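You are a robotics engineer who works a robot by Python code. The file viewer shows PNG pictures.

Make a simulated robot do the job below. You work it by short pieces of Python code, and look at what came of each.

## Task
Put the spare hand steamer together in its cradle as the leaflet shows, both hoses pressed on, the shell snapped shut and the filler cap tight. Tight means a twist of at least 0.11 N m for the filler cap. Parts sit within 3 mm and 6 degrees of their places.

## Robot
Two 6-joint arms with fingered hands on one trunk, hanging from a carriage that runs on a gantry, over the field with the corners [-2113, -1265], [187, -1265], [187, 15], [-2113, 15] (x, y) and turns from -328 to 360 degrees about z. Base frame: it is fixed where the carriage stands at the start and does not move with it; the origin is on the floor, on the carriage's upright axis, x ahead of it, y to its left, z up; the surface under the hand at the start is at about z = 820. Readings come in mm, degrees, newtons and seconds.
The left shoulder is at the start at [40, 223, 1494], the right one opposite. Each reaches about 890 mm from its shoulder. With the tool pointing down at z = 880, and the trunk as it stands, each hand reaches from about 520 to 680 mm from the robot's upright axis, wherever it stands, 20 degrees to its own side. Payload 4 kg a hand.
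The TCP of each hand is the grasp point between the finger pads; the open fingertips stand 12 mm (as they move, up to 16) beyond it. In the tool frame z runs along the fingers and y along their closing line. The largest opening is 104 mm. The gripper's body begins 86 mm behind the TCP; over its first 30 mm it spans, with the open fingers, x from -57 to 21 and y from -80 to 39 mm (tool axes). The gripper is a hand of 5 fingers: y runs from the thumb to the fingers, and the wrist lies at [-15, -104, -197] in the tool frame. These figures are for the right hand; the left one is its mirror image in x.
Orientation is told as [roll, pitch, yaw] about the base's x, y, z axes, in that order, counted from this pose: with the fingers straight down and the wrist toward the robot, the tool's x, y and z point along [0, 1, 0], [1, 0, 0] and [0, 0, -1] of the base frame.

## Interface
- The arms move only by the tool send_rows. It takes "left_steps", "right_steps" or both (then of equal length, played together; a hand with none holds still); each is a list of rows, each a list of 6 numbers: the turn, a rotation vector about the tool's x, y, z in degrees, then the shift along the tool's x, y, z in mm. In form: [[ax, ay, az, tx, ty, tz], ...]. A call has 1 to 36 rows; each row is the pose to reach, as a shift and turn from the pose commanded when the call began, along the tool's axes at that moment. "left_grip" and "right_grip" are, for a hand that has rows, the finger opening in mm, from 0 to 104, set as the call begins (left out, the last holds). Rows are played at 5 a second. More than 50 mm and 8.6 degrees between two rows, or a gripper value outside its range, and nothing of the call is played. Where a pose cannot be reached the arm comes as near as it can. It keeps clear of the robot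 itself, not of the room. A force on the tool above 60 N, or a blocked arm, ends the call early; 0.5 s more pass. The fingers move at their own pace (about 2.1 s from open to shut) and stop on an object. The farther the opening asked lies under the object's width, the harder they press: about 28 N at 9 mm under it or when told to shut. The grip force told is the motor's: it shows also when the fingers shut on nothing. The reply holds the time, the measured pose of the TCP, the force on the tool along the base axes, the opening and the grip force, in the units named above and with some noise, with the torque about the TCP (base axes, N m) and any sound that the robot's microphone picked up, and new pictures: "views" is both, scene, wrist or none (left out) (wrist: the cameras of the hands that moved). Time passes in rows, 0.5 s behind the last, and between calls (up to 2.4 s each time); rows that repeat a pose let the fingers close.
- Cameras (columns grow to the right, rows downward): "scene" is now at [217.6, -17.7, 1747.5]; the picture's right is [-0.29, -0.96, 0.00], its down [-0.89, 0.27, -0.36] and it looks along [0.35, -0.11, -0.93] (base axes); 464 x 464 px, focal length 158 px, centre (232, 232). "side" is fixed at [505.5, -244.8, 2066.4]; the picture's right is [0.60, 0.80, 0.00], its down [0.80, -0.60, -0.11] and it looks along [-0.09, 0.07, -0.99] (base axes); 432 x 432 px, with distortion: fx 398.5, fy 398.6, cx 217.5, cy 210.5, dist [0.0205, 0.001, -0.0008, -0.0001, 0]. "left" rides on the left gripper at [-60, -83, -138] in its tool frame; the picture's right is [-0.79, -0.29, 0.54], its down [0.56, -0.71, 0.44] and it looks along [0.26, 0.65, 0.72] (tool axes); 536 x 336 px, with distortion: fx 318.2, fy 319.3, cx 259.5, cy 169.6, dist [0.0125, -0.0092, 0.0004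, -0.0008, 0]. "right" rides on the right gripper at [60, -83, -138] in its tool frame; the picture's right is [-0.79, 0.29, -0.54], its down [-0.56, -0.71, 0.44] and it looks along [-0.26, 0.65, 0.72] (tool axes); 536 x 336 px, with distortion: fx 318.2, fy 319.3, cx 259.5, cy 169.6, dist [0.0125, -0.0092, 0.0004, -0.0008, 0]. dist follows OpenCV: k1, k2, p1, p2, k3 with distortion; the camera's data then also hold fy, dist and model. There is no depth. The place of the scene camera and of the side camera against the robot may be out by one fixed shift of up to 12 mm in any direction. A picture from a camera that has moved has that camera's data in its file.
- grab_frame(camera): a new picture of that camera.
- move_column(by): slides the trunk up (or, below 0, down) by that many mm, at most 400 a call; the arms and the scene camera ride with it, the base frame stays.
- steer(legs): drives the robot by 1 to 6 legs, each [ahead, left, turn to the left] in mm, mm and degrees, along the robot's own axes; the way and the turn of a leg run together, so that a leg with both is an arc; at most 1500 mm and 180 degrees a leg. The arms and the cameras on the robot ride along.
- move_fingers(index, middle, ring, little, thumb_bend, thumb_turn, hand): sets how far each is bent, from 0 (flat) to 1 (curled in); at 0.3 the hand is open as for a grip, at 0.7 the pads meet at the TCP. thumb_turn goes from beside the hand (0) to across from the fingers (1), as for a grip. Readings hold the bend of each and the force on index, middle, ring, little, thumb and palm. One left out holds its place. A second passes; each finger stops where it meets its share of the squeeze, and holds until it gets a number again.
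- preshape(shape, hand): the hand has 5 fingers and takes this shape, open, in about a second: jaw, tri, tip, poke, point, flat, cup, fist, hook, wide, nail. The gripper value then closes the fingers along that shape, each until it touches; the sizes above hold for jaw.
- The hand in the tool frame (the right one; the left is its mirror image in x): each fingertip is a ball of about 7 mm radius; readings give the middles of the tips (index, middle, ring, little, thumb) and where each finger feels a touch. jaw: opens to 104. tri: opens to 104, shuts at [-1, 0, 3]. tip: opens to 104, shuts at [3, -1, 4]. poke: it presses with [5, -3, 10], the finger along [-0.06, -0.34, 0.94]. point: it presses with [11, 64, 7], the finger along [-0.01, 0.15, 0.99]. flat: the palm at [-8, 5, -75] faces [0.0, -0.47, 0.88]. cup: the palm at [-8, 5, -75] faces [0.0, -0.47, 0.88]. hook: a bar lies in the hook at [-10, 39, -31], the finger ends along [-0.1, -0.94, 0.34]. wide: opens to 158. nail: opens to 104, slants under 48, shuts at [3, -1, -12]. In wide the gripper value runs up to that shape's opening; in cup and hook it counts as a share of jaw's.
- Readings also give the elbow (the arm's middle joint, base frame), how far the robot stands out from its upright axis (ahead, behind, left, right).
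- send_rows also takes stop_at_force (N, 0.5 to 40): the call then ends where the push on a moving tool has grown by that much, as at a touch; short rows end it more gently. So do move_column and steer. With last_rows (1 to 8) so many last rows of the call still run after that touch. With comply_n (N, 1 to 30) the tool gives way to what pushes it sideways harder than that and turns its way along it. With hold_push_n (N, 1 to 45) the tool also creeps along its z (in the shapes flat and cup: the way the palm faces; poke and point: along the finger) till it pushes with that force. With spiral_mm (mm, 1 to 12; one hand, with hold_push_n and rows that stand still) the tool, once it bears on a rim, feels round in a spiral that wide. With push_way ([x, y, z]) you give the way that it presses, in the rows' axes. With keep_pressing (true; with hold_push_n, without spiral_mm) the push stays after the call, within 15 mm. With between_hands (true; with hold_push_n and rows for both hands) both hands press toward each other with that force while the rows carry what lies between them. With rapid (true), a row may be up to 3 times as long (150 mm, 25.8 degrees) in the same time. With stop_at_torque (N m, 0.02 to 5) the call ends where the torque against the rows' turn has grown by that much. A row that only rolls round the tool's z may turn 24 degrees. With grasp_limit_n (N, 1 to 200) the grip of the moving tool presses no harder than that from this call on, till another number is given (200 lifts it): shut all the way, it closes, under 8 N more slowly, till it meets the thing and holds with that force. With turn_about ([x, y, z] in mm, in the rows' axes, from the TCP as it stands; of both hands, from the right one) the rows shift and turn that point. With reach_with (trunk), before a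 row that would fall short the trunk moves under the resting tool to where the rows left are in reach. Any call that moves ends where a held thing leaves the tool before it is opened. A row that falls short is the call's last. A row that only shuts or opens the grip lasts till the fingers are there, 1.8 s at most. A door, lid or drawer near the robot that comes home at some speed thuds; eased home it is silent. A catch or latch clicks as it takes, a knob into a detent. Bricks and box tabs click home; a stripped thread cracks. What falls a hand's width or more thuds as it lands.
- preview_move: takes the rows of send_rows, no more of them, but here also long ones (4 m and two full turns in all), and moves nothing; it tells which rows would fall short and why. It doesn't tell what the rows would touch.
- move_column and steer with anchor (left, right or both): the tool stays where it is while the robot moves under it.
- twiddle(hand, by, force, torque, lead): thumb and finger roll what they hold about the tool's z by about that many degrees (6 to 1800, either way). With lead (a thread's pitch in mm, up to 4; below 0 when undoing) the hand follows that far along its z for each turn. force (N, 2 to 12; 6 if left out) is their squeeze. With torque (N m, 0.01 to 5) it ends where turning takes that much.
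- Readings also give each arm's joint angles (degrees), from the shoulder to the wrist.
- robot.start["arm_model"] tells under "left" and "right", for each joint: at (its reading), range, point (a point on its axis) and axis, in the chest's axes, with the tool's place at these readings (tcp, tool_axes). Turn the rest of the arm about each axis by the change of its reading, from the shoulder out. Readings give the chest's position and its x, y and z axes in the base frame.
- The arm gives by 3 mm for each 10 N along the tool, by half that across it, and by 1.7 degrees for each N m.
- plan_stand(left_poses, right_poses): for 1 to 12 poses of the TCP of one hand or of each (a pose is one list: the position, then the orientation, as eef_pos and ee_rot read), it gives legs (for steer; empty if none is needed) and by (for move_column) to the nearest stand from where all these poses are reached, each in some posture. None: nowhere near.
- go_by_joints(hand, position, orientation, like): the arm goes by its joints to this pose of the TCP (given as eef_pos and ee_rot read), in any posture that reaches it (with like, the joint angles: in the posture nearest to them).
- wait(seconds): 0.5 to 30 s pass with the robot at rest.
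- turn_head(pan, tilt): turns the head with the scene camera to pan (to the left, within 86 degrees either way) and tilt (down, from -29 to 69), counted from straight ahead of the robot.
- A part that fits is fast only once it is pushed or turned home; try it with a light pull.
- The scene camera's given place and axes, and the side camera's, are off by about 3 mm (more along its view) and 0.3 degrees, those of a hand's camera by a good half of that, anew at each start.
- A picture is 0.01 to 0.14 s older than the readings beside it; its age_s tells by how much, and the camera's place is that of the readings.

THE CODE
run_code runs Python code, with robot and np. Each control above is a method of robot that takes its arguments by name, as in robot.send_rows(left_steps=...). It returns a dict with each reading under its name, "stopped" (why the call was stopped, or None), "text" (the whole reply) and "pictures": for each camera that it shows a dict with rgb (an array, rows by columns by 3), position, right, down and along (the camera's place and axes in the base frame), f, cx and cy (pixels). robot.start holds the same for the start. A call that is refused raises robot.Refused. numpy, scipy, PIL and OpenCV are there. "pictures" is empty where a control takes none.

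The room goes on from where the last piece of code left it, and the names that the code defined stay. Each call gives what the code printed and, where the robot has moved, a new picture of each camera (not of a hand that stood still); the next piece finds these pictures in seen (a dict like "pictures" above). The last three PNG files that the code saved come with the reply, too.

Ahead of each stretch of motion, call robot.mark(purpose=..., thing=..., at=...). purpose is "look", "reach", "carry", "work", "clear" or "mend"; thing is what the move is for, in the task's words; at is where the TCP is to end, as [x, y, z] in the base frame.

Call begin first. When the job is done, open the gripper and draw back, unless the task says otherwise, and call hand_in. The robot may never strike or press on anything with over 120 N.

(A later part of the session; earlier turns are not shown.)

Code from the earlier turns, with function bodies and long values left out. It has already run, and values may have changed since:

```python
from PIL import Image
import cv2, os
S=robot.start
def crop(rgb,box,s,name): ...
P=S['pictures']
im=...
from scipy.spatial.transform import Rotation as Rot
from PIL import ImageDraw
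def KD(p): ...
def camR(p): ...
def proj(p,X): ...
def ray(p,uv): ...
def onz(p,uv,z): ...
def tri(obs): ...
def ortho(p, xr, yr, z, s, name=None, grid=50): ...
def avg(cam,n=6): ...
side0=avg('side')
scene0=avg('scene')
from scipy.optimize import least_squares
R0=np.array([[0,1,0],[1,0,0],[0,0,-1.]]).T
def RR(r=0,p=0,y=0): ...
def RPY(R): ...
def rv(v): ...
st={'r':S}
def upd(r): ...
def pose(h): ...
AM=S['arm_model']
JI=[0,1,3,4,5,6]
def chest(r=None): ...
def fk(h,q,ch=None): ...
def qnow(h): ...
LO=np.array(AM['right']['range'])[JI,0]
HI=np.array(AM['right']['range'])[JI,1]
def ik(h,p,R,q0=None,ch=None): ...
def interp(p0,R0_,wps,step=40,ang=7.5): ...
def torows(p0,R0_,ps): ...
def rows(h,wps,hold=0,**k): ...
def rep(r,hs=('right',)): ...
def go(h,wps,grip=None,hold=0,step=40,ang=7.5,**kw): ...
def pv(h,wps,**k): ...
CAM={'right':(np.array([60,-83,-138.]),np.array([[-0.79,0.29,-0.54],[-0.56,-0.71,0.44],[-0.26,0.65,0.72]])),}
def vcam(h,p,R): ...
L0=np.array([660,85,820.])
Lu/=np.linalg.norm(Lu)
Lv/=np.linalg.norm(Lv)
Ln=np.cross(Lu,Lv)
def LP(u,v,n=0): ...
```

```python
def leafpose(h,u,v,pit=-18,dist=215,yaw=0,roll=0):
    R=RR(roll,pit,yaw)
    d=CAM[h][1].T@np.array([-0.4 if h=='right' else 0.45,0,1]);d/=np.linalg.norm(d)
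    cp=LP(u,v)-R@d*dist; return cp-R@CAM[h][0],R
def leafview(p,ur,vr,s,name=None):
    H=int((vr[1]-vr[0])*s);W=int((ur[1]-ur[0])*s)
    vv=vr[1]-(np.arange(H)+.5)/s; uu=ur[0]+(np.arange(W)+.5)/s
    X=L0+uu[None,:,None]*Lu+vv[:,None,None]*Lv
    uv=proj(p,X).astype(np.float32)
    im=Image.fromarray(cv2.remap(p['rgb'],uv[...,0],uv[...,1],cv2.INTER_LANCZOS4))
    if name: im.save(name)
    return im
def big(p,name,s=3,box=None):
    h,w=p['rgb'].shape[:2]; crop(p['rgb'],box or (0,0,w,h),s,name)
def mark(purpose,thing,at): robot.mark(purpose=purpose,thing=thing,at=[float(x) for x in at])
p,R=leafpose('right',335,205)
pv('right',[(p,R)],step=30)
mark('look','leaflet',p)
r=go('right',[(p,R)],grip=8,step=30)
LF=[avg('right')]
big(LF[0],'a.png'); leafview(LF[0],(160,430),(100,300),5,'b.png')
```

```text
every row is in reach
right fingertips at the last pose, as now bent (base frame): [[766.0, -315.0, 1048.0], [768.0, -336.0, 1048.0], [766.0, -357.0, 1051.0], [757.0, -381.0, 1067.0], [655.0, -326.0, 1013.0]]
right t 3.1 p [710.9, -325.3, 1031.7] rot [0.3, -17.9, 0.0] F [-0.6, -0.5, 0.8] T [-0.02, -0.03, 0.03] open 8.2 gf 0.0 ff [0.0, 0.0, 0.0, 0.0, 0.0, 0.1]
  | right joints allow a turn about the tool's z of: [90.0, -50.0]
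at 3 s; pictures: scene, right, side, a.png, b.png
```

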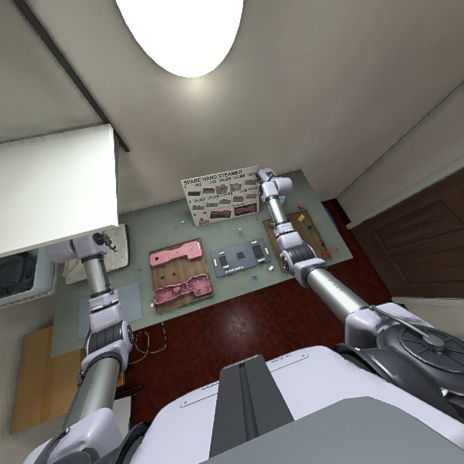

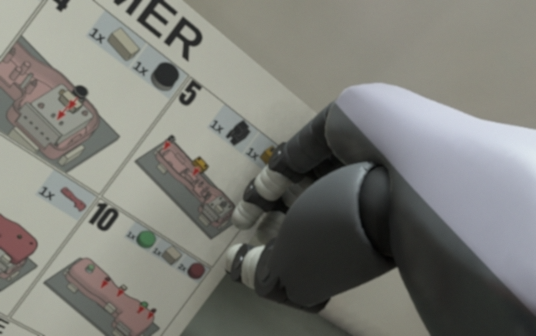

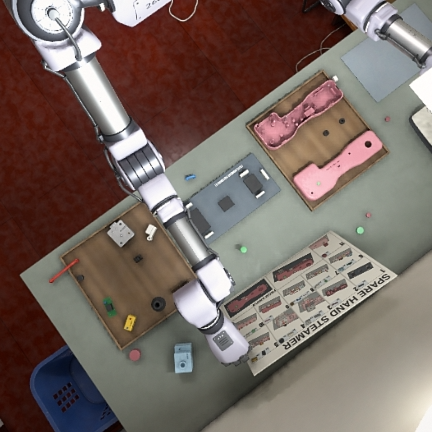

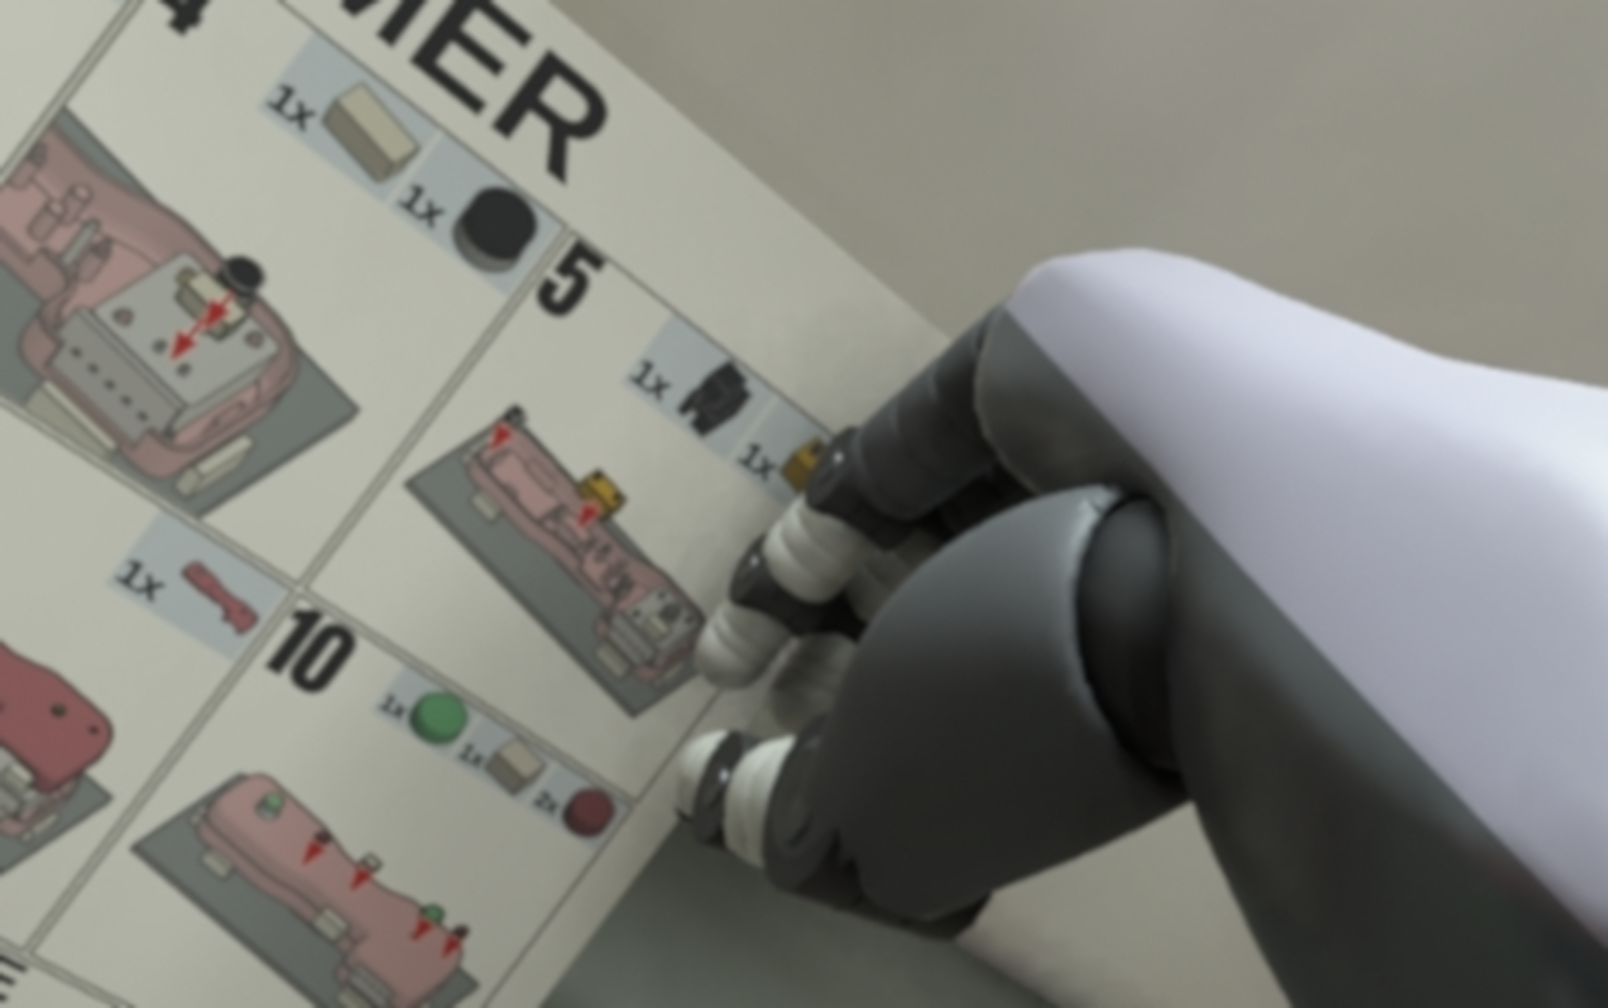

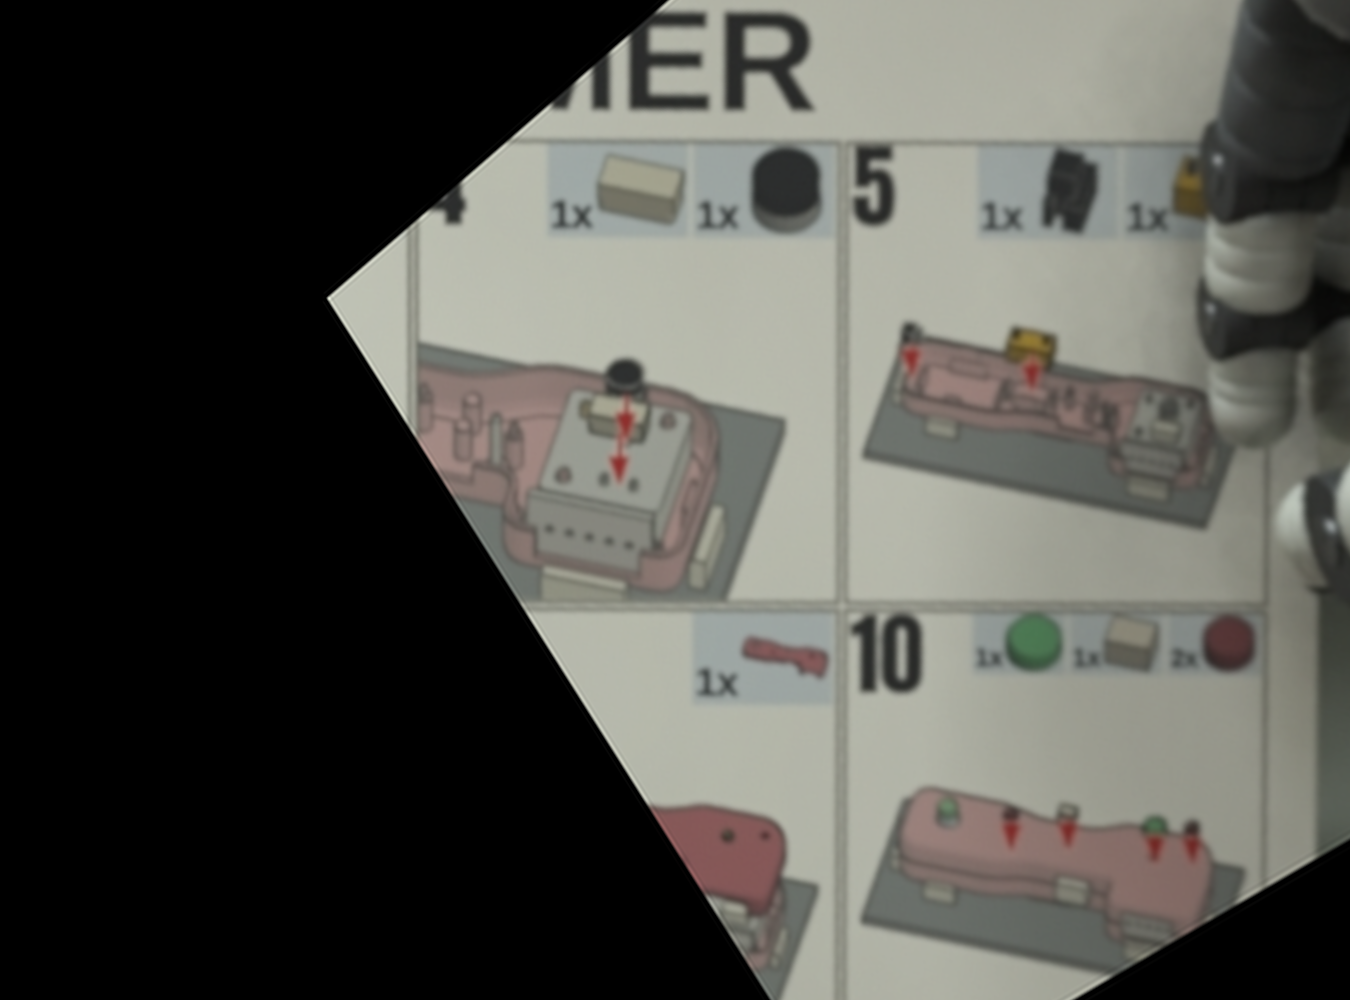

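```python
def sharpen(rgb,sig=0.9,k=0.01):
    out=[]
    a=cv2.copyMakeBorder(rgb.astype(np.float32),16,16,16,16,cv2.BORDER_REFLECT)
    H,W=a.shape[:2]; fy=np.fft.fftfreq(H)[:,None];fx=np.fft.fftfreq(W)[None]
    G=np.exp(-2*np.pi**2*sig**2*(fx**2+fy**2)); F=G*(1+k)/(G*G+k)
    for c in range(3): out.append(np.fft.ifft2(np.fft.fft2(a[...,c])*F).real)
    return np.clip(np.stack(out,-1)[16:-16,16:-16],0,255).astype(np.uint8)
def sh(p,sig=0.9,k=0.01,gam=1.0):
    q=dict(p);q['rgb']=(255*(sharpen(p['rgb'],sig,k)/255.)**gam).astype(np.uint8);return q
leafview(sh(LF[0]),(235,425),(90,280),7,'b.png')
HANDPTS=np.array([[11,18,11],[-10,18,11],[-26,18,7],[0,-15,10],[24,45,-25],[-55,45,-35],[24,55,-60],[-58,55,-60],[24,39,-116],[-57,39,-116],[30,-60,-60],[75,-83,-125],[60,-65,-125]])
def clear(h,p,R):
    Q=HANDPTS*([1,1,1] if h=='right' else [-1,1,1]); W=p+Q@R.T
    return ((W-L0)@Ln).min(),W[:,2].min()-820
def leafpose2(h,u,v,rpy,uv=(115,140),cl=25):
    R=RR(*rpy); x=(uv[0]-259.5)/318; y=(uv[1]-169.6)/319
    d=CAM[h][1].T@np.array([x if h=='right' else -x+0.05,y,1]);d/=np.linalg.norm(d)
    for dist in range(90,300,2):
        p=LP(u,v)-R@d*dist-R@CAM[h][0]
        c=clear(h,p,R)
        if min(c)>cl: break
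    return p,R,dist,abs(R@d@Ln)
for (u,v) in [(200,220),(200,125),(115,125),(30,125),(320,40),(160,40)]:
    for rpy in [(0,-18,0),(0,-10,-25),(0,-5,-40),(-10,-5,-30),(-20,-5,-20)]:
        p,R,dist,c=leafpose2('right',u,v,rpy); q,e=ik('right',p,R); print(u,v,rpy,p,dist,round(c,2),q,round(e,1))
```

```text
200 220 (0, -18, 0) [ 718.75 -210.46 1039.05] 216 0.97 [ 31.86  -6.25  57.88 -10.18 -35.04   5.96] 0.0
200 220 (0, -10, -25) [ 708.62 -190.74 1022.59] 186 0.95 [ 37.53 -12.01  41.65 -45.65 -44.37  52.3 ] 0.0
200 220 (0, -5, -40) [ 699.73 -178.9  1014.62] 174 0.88 [ 44.42 -13.93  28.24 -51.93 -53.45  72.34] 0.0
200 220 (-10, -5, -30) [ 706.74 -183.58 1035.48] 182 0.86 [ 48.47 -14.2   24.26 -53.11 -54.79  60.44] 0.0
200 220 (-20, -5, -20) [ 715.35 -183.22 1055.49] 190 0.85 [ 52.2  -14.9   18.87 -57.57 -54.38  51.86] 0.0
200 125 (0, -18, 0) [ 670.6  -207.92  957.2 ] 216 0.97 [ 24.28  -6.29  54.08 -13.71 -23.8    9.41] 0.0
200 125 (0, -10, -25) [ 660.47 -188.21  940.74] 186 0.95 [ 29.94 -11.23  37.64 -55.69 -35.85  64.49] 0.0
200 125 (0, -5, -40) [ 651.58 -176.37  932.76] 174 0.88 [ 36.92 -13.34  24.89 -60.08 -46.38  82.91] 0.0
200 125 (-10, -5, -30) [ 658.58 -181.04  953.62] 182 0.86 [ 39.57 -13.87  24.   -60.29 -48.91  69.06] 0.0
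200 125 (-20, -5, -20) [ 667.2  -180.68  973.64] 190 0.85 [ 42.1  -14.7   21.25 -64.56 -49.86  59.39] 0.0
115 125 (0, -18, 0) [ 675.07 -123.04  957.2 ] 216 0.97 [ 26.6  -13.57  44.59 -38.5  -19.51  30.37] 0.0
115 125 (0, -10, -25) [ 664.94 -103.32  940.74] 186 0.95 [ 36.13 -17.06  22.75 -71.62 -37.13  82.23] 0.0
115 125 (0, -5, -40) [656.05 -91.48 932.76] 174 0.88 [ 46.79 -18.71   3.   -72.22 -45.48 102.32] 7.4
115 125 (-10, -5, -30) [663.05 -96.16 953.62] 182 0.86 [ 49.03 -19.31   3.   -71.   -47.85  87.27] 8.7
115 125 (-20, -5, -20) [671.67 -95.8  973.64] 190 0.85 [ 50.32 -20.15   3.   -73.63 -49.47  75.43] 11.7
30 125 (0, -18, 0) [679.53 -38.16 957.2 ] 216 0.97 [ 32.06 -17.71  28.3  -75.6  -16.9   67.93] 0.0
30 125 (0, -10, -25) [669.41 -18.44 940.74] 186 0.95 [ 45.22 -21.59   3.   -85.88 -37.83 102.68] 14.3
30 125 (0, -5, -40) [660.52  -6.6  932.76] 174 0.88 [ 45.53 -22.     3.   -77.03 -41.34 107.61] 39.5
30 125 (-10, -5, -30) [667.52 -11.28 953.62] 182 0.86 [ 47.71 -22.     3.   -75.33 -42.21  92.42] 44.3
30 125 (-20, -5, -20) [676.13 -10.92 973.64] 190 0.85 [ 48.83 -22.     3.   -78.53 -42.09  81.11] 52.4
320 40 (0, -18, 0) [ 621.21 -325.49  883.96] 216 0.97 [ 20.8    5.88  49.14  18.12 -15.54 -14.13] 0.0
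320 40 (0, -10, -25) [ 611.08 -305.77  867.5 ] 186 0.95 [ 24.29   0.37  32.92 -54.68 -21.92  70.48] 0.0
320 40 (0, -5, -40) [ 602.19 -293.93  859.52] 174 0.88 [ 29.2   -2.56  25.29 -57.58 -33.9   84.35] 0.0
320 40 (-10, -5, -30) [ 609.19 -298.61  880.39] 182 0.86 [ 30.08  -3.34  28.32 -55.87 -37.68  67.62] 0.0
320 40 (-20, -5, -20) [ 617.81 -298.25  900.4 ] 190 0.85 [ 30.74  -4.38  29.54 -59.72 -39.57  56.4 ] 0.0
160 40 (0, -18, 0) [ 629.62 -165.71  883.96] 216 0.97 [ 21.97  -4.63  33.53 -84.11  -3.99  81.63] 0.0
160 40 (0, -10, -25) [ 619.49 -145.99  867.5 ] 186 0.95 [ 30.68 -11.56  17.95 -84.27 -29.46  98.07] 0.0
160 40 (0, -5, -40) [ 610.6  -134.15  859.52] 174 0.88 [ 39.11 -14.04   3.   -80.61 -39.07 111.15] 8.3
160 40 (-10, -5, -30) [ 617.6  -138.83  880.39] 182 0.86 [ 41.34 -14.89   3.   -78.62 -41.96  95.3 ] 6.5
160 40 (-20, -5, -20) [ 626.22 -138.47  900.4 ] 190 0.85 [ 42.69 -15.89   3.   -80.97 -44.4   83.3 ] 7.4
at 3 s; pictures: b.png
```

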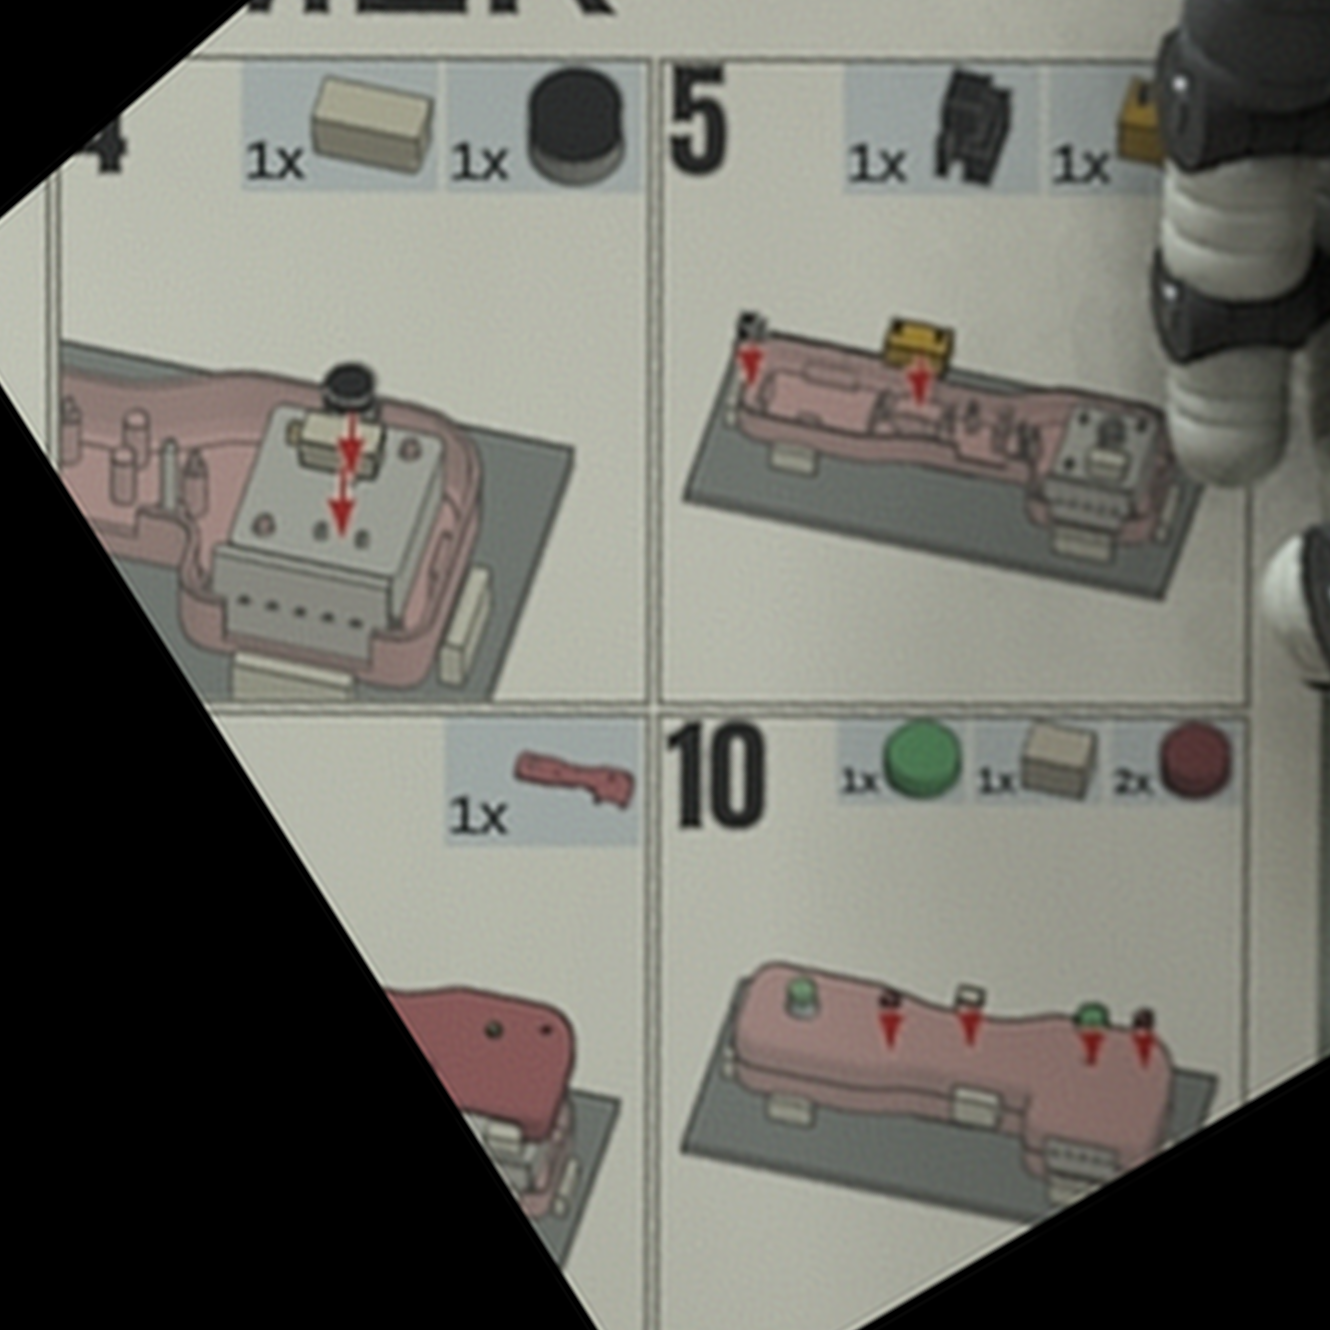

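```python
def resample(ps,p0,R0_,n):
    # stretch a list of poses to n rows
    L=[(p0,R0_)]+ps; m=len(ps); out=[]
    for k in range(1,n+1):
        s=k*m/n; i=min(int(s),m-1); f=s-i
        a,A=L[i]; b,B=L[i+1]
        out.append((a+(b-a)*f,A@Rot.from_rotvec(Rot.from_matrix(A.T@B).as_rotvec()*f).as_matrix()))
    return out
def rows2(lw,rw,hold=0,step=40,ang=7.5):
    pl,Rl=pose('left');pr,Rr=pose('right')
    a=interp(pl,Rl,lw,step,ang);b=interp(pr,Rr,rw,step,ang);n=max(len(a),len(b))
    a=torows(pl,Rl,resample(a,pl,Rl,n));b=torows(pr,Rr,resample(b,pr,Rr,n))
    return dict(left_steps=a+[a[-1]]*hold,right_steps=b+[b[-1]]*hold)
def go2(lw,rw,lg=None,rg=None,hold=0,step=40,ang=7.5,**kw):
    a=rows2(lw,rw,hold,step,ang)
    if lg is not None:a['left_grip']=float(lg)
    if rg is not None:a['right_grip']=float(rg)
    r=upd(robot.send_rows(**a,**kw)); rep(r,('left','right')); return r
pr,Rr,_,_=leafpose2('right',205,205,(0,-10,-25),cl=28)
pl,Rl,_,_=leafpose2('left',60,160,(0,-12,15),uv=(125,150),cl=32)
print(pl,ik('left',pl,Rl))
print(robot.preview_move(**rows2([(pl,Rl)],[(pr,Rr)],step=30))['text'])
mark('look','leaflet',pr)
r=go2([(pl,Rl)],[(pr,Rr)],lg=8,step=30)
LF+=[avg('right',10),avg('left',10)]
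leafview(sh(LF[-2]),(130,300),(90,280),7,'a.png');leafview(sh(LF[-1]),(-25,165),(70,280),6,'b.png')
```

```text
[693.33  98.5  984.05] (array([ 35.88, -17.61,  32.38, -59.18, -33.59,  60.14]), np.float64(7.008127344043915e-13))
every row is in reach
left fingertips at the last pose, as now bent (base frame): [[753.0, 104.0, 994.0], [749.0, 125.0, 993.0], [743.0, 145.0, 997.0], [729.0, 166.0, 1014.0], [640.0, 85.0, 970.0]]
right fingertips at the last pose, as now bent (base frame): [[711.0, -195.0, 1012.0], [704.0, -210.0, 1012.0], [697.0, -225.0, 1015.0], [687.0, -242.0, 1028.0], [688.0, -191.0, 1009.0]]
left t 6.0 p [696.1, 100.5, 982.1] rot [0.1, -12.1, 14.9] F [-0.5, 1.0, -0.3] T [0.0, 0.0, 0.03] open 7.2 gf 0.0 ff [0.0, 0.1, 0.0, 0.0, 0.0, 0.0]
right t 6.0 p [698.0, -193.6, 1013.1] rot [0.0, -10.2, -25.1] F [-0.3, -0.2, 0.4] T [-0.03, -0.01, -0.01] open 8.2 gf 0.2 ff [0.0, 0.0, 0.0, 0.1, 0.1, 0.0]
  | left joints allow a turn about the tool's z of: [70.0, -20.0] / right joints allow a turn about the tool's z of: [30.0, -90.0]
at 6 s; pictures: scene, right, left, side, a.png, b.png
```

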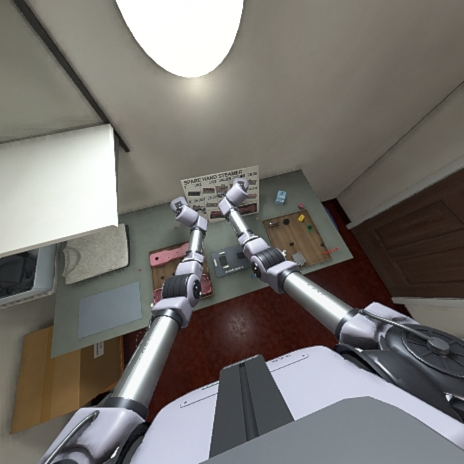

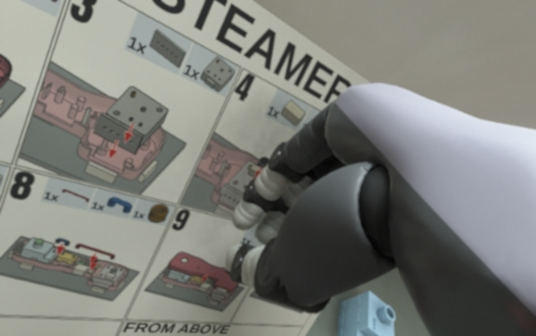

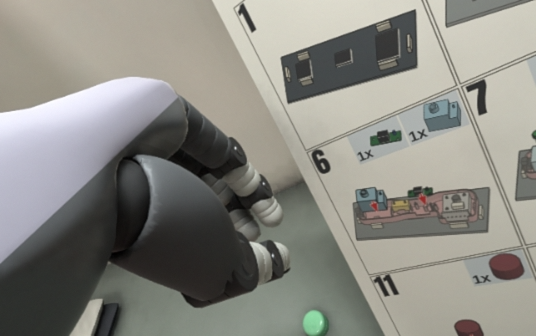

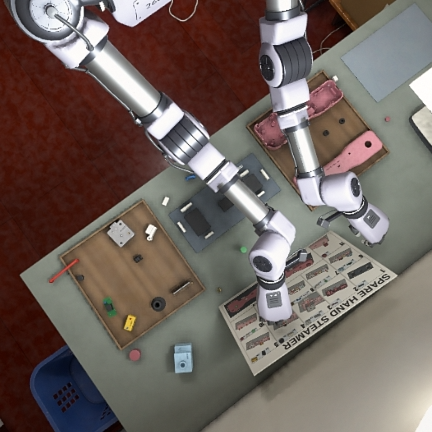

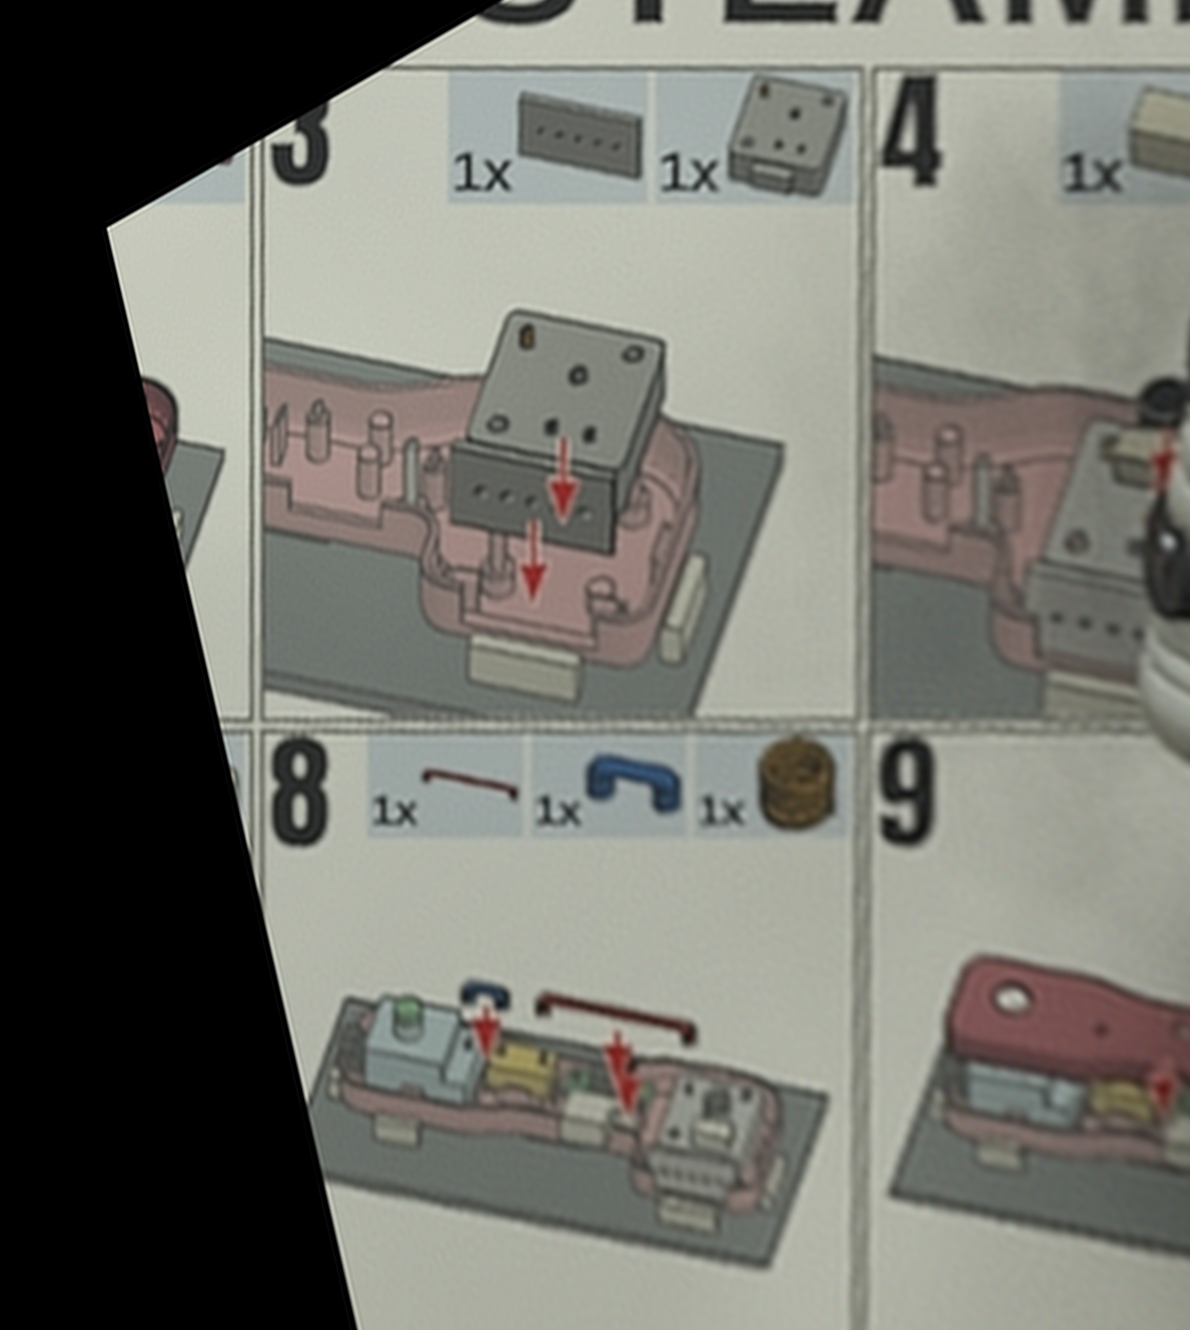

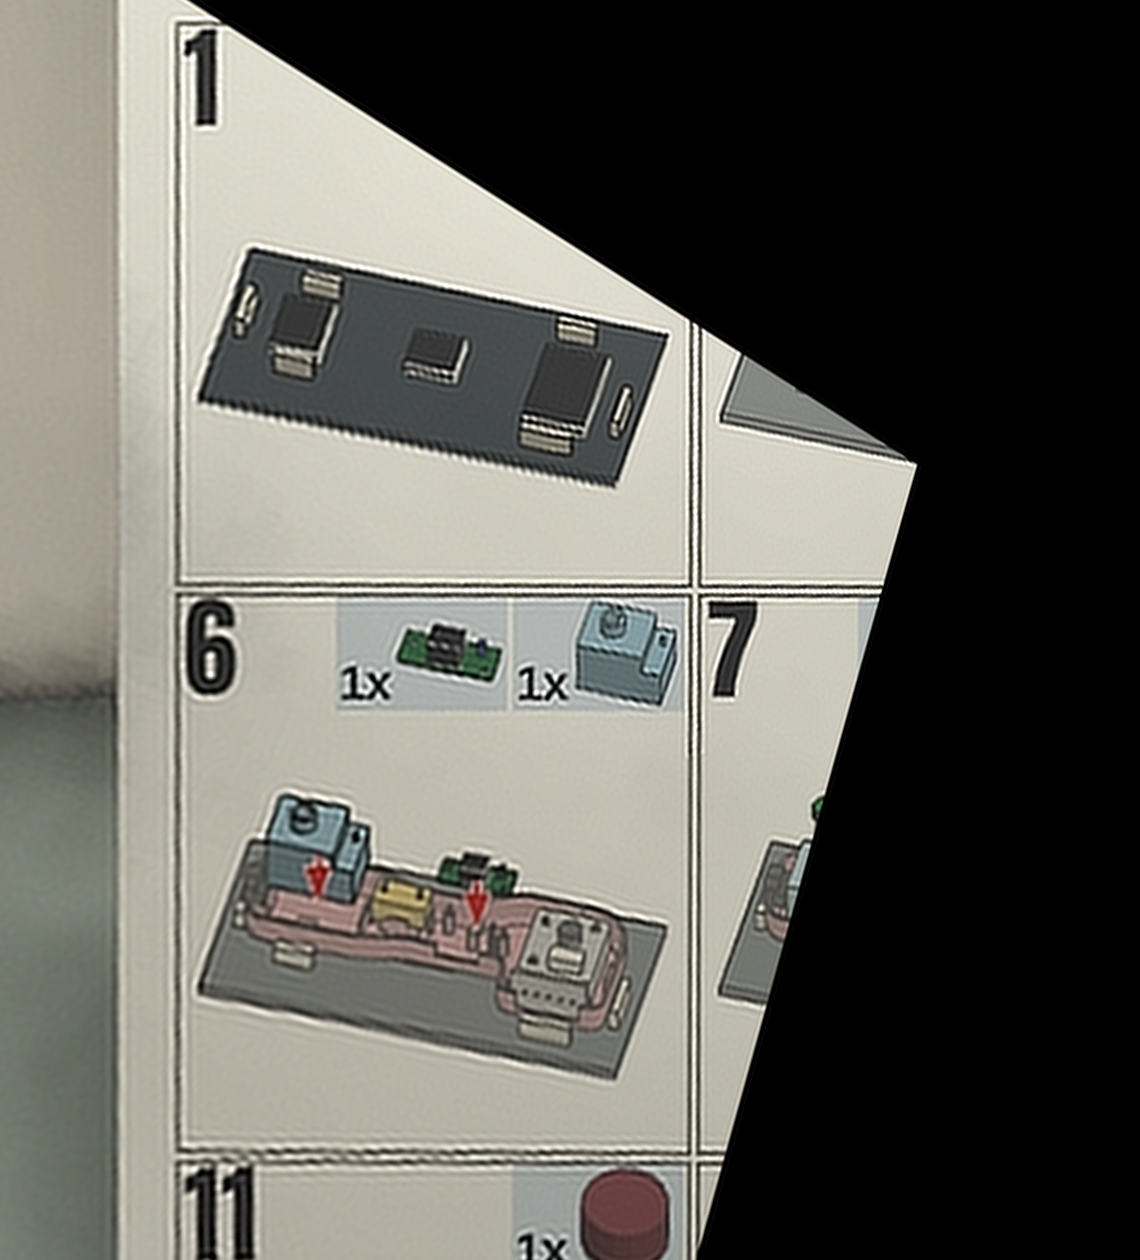

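```python
for (u,v) in [(150,125),(140,110)]:
  for rpy in [(0,-12,15),(0,-12,0),(-10,-12,0),(-15,-10,10),(-20,-10,0),(-25,-10,10)]:
    p,R,dist,c=leafpose2('left',u,v,rpy,uv=(125,150),cl=30); q,e=ik('left',p,R); print(u,v,rpy,p,dist,round(c,2),q,round(e,1))
for rpy in [(0,-10,-25),(0,-15,-15)]:
    p,R,dist,c=leafpose2('right',315,45,rpy,uv=(115,190),cl=30); q,e=ik('right',p,R); print(rpy,p,dist,round(c,2),q,round(e,1))
leafview(sh(LF[2],0.6),(0,95),(90,185),14,'a.png')
```

```text
150 125 (0, -12, 15) [672.22   9.65 952.43] 196 0.96 [ 45.44 -21.18   3.   -90.29 -32.    99.12] 2.7
150 125 (0, -12, 0) [681.78  20.61 965.58] 214 0.95 [ 37.35 -20.7   24.27 -60.84 -23.26  54.3 ] 0.0
150 125 (-10, -12, 0) [677.18  30.28 958.2 ] 226 0.93 [ 33.86 -19.16  34.23 -30.02 -21.19  29.17] 0.0
150 125 (-15, -10, 10) [669.56  23.11 944.02] 216 0.95 [ 33.78 -19.05  27.71 -49.54 -18.36  58.82] 0.0
150 125 (-20, -10, 0) [672.56  41.21 951.33] 240 0.89 [ 33.21 -15.69  40.62   1.79 -25.74   6.53] 0.0
150 125 (-25, -10, 10) [663.81  30.2  934.4 ] 228 0.93 [ 31.26 -17.25  34.7  -15.82 -15.39  31.57] 0.0
140 110 (0, -12, 15) [665.15  20.03 939.51] 196 0.96 [ 44.17 -20.08   3.   -92.53 -31.07 101.29] 1.4
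140 110 (0, -12, 0) [674.7   31.   952.66] 214 0.95 [ 35.62 -19.73  25.15 -61.22 -21.92  54.57] 0.0
140 110 (-10, -12, 0) [670.1   40.67 945.27] 226 0.93 [ 32.54 -18.22  34.57 -28.65 -19.9   27.91] 0.0
140 110 (-15, -10, 10) [662.49  33.49 931.1 ] 216 0.95 [ 32.54 -17.97  27.55 -50.3  -16.63  59.77] 0.0
140 110 (-20, -10, 0) [665.48  51.6  938.4 ] 240 0.89 [ 32.12 -14.64  40.76   4.44 -24.88   4.12] 0.0
140 110 (-25, -10, 10) [656.74  40.59 921.48] 228 0.93 [ 30.38 -16.26  34.47 -12.96 -14.11  28.98] 0.0
(0, -10, -25) [ 624.95 -291.    901.34] 204 0.89 [ 23.59  -1.97  42.56 -44.37 -29.17  57.49] 0.0
(0, -15, -15) [ 628.66 -295.65  904.7 ] 210 0.94 [ 20.88   0.02  45.64 -38.1  -19.41  45.93] 0.0
at 6 s; pictures: a.png
```

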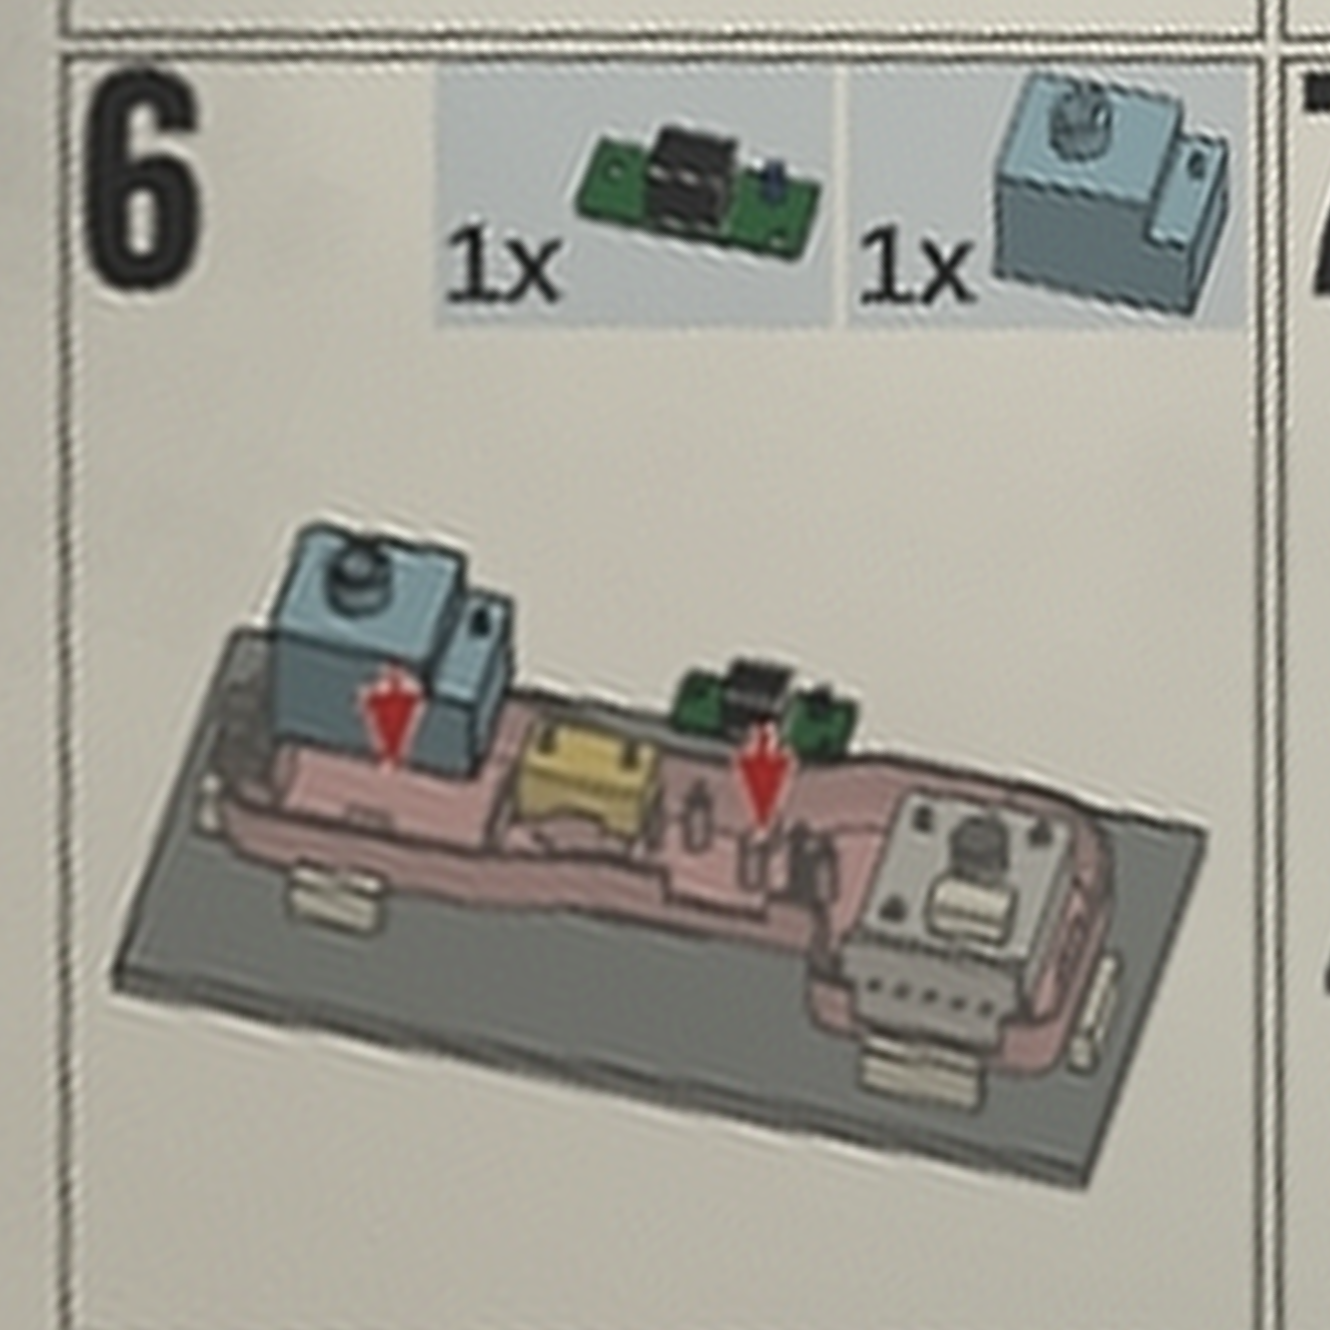

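```python
pr,Rr,_,_=leafpose2('right',315,48,(0,-10,-25),uv=(115,190),cl=30)
pl,Rl,_,_=leafpose2('left',145,115,(0,-12,7),uv=(125,150),cl=28)
print(pl,ik('left',pl,Rl))
t=robot.preview_move(**rows2([(pl,Rl)],[(pr,Rr)],step=30))['text'];print(t)
if t.startswith('every'):
    mark('look','leaflet',pl)
    r=go2([(pl,Rl)],[(pr,Rr)],step=30)
    LF+=[avg('right',10),avg('left',10)]
    leafview(sh(LF[-2]),(230,420),(-10,100),8,'a.png');leafview(sh(LF[-1],.6),(65,245),(60,190),9,'b.png')
```

```text
[673.22  20.58 949.66] (array([ 39.11, -20.11,  15.72, -79.29, -25.47,  79.05]), np.float64(5.4527362919221545e-05))
left hand would fall short: row 2, 3, 4, 5, 6 (row 2: the arm would meet the robot's body; short by 13.0 mm and 1.0 degrees; another posture of the arm reaches the last pose; with reach_with the robot looks for a place from which the rows are in reach)
left fingertips at the last pose, as now bent (base frame): [[686.0, 15.0, 951.0], [683.0, 31.0, 951.0], [680.0, 48.0, 955.0], [677.0, 67.0, 967.0], [661.0, 18.0, 947.0]]
right fingertips at the last pose, as now bent (base frame): [[639.0, -293.0, 903.0], [632.0, -308.0, 903.0], [625.0, -323.0, 906.0], [615.0, -339.0, 919.0], [616.0, -289.0, 900.0]]
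at 6 s; pictures: scene, side
```

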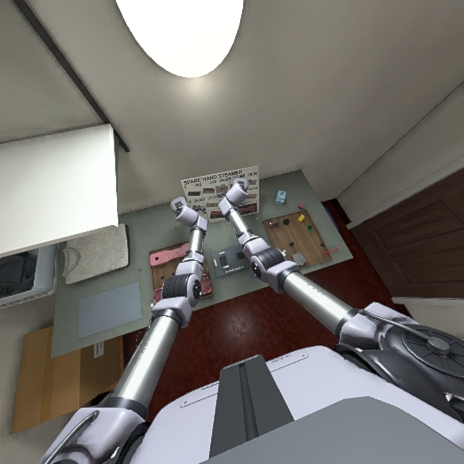

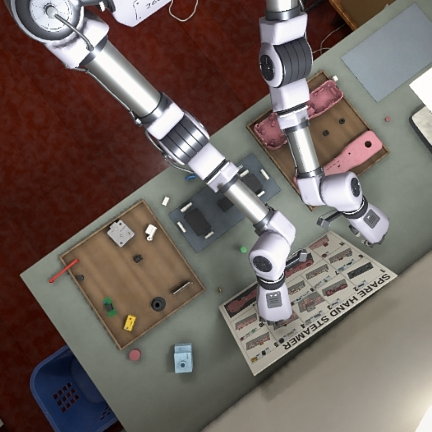

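```python
def yawrange(h,p,ch,pit=0):
    q0=np.array([0,20,90,0,-50,0.]);res=[]
    q0,e=ik(h,p,RR(0,pit,0),q0,ch)
    if e>0.5: return None
    for sg in (-1,1):
        q=q0;last=0
        for y in range(15,181,15):
            q1,e=ik(h,p,RR(0,pit,sg*y),q,ch)
            if e>0.5 or q1[1]<-15 or q1[2]<12 or abs(q1[4])<10: break
            q=q1;last=sg*y
        res.append(last)
    return res,q0.round().astype(int).tolist()
for cz in [1494,1400,1300]:
  for dx in [300,400,500,600]:
    for dy in [100,-50,-200,-400]:
        print(cz,dx,dy,yawrange('right',np.array([dx,dy,860.]),(np.array([0,0,cz]),np.eye(3))))
```

```text
1494 300 100 None
1494 300 -50 None
1494 300 -200 ([0, 165], [-27, -13, 100, -9, -35, -4])
1494 300 -400 ([-165, 165], [-28, 22, 96, 18, -31, 4])
1494 400 100 None
1494 400 -50 None
1494 400 -200 ([-15, 165], [-12, -11, 88, -11, -40, 0])
1494 400 -400 ([-165, 120], [-11, 19, 85, 21, -38, -3])
1494 500 100 None
1494 500 -50 None
1494 500 -200 ([-45, 90], [5, -9, 71, -12, -39, 4])
1494 500 -400 ([-105, 60], [8, 15, 67, 22, -39, -10])
1494 600 100 None
1494 600 -50 ([0, 0], [34, -18, 16, -55, -21, 53])
1494 600 -200 ([-45, 45], [26, -7, 41, -13, -30, 10])
1494 600 -400 ([-30, 0], [36, 12, 26, 27, -28, -24])
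1400 300 100 None
1400 300 -50 None
1400 300 -200 ([0, 105], [-31, -19, 120, -9, -52, -12])
1400 300 -400 ([-120, 120], [-37, 33, 115, 14, -39, 21])
1400 400 100 None
1400 400 -50 None
1400 400 -200 ([0, 105], [-14, -15, 108, -11, -57, -5])
1400 400 -400 ([-135, 120], [-16, 26, 105, 20, -50, 8])
1400 500 100 None
1400 500 -50 None
1400 500 -200 ([-15, 150], [3, -11, 92, -11, -57, 0])
1400 500 -400 ([-150, 90], [3, 20, 88, 20, -54, -1])
1400 600 100 None
1400 600 -50 None
1400 600 -200 ([-45, 75], [20, -8, 69, -10, -52, 4])
1400 600 -400 ([-90, 45], [23, 15, 64, 19, -51, -8])
1300 300 100 None
1300 300 -50 None
1300 300 -200 None
1300 300 -400 None
1300 400 100 None
1300 400 -50 None
1300 400 -200 ([0, 90], [-10, -21, 124, -14, -75, -12])
1300 400 -400 ([-105, 105], [-20, 40, 121, 24, -60, 23])
1300 500 100 None
1300 500 -50 None
1300 500 -200 ([0, 90], [6, -14, 107, -13, -75, -4])
1300 500 -400 ([-120, 90], [3, 26, 105, 23, -69, 7])
1300 600 100 None
1300 600 -50 None
1300 600 -200 ([-15, 105], [21, -10, 86, -10, -70, 1])
1300 600 -400 ([-120, 75], [22, 18, 82, 19, -68, -3])
at 6 s; pictures: none, as the robot has not moved
```

```python
mark('look','leaflet',pose('left')[0]+[-6,-88,0])
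r=upd(robot.steer(legs=[[-6,-88,0]])); rep(r,('left','right')); print(r['robot x, y, heading'],r['chest position'])
LF+=[avg('right',10),avg('left',10)]
leafview(sh(LF[-2]),(220,400),(90,280),7,'a.png');leafview(sh(LF[-1],.6),(80,200),(80,190),12,'b.png')
```

```text
left t 7.3 p [690.1, 15.6, 983.0] rot [-0.1, -12.2, 15.0] F [-0.2, 0.2, 0.3] T [-0.04, -0.04, 0.01] open 7.2 gf 0.0 ff [0.1, 0.1, 0.0, 0.0, 0.1, 0.1]
right t 7.3 p [693.4, -283.2, 1014.0] rot [0.0, -10.2, -25.0] F [0.0, -0.4, -0.9] T [0.0, -0.01, -0.02] open 8.2 gf 0.1 ff [0.1, 0.0, 0.0, 0.0, 0.0, 0.0]
[-5.7, -90.5, 0.3] [-6.4, -84.3, 1493.4]
at 7 s; pictures: scene, right, left, side, a.png, b.png
```

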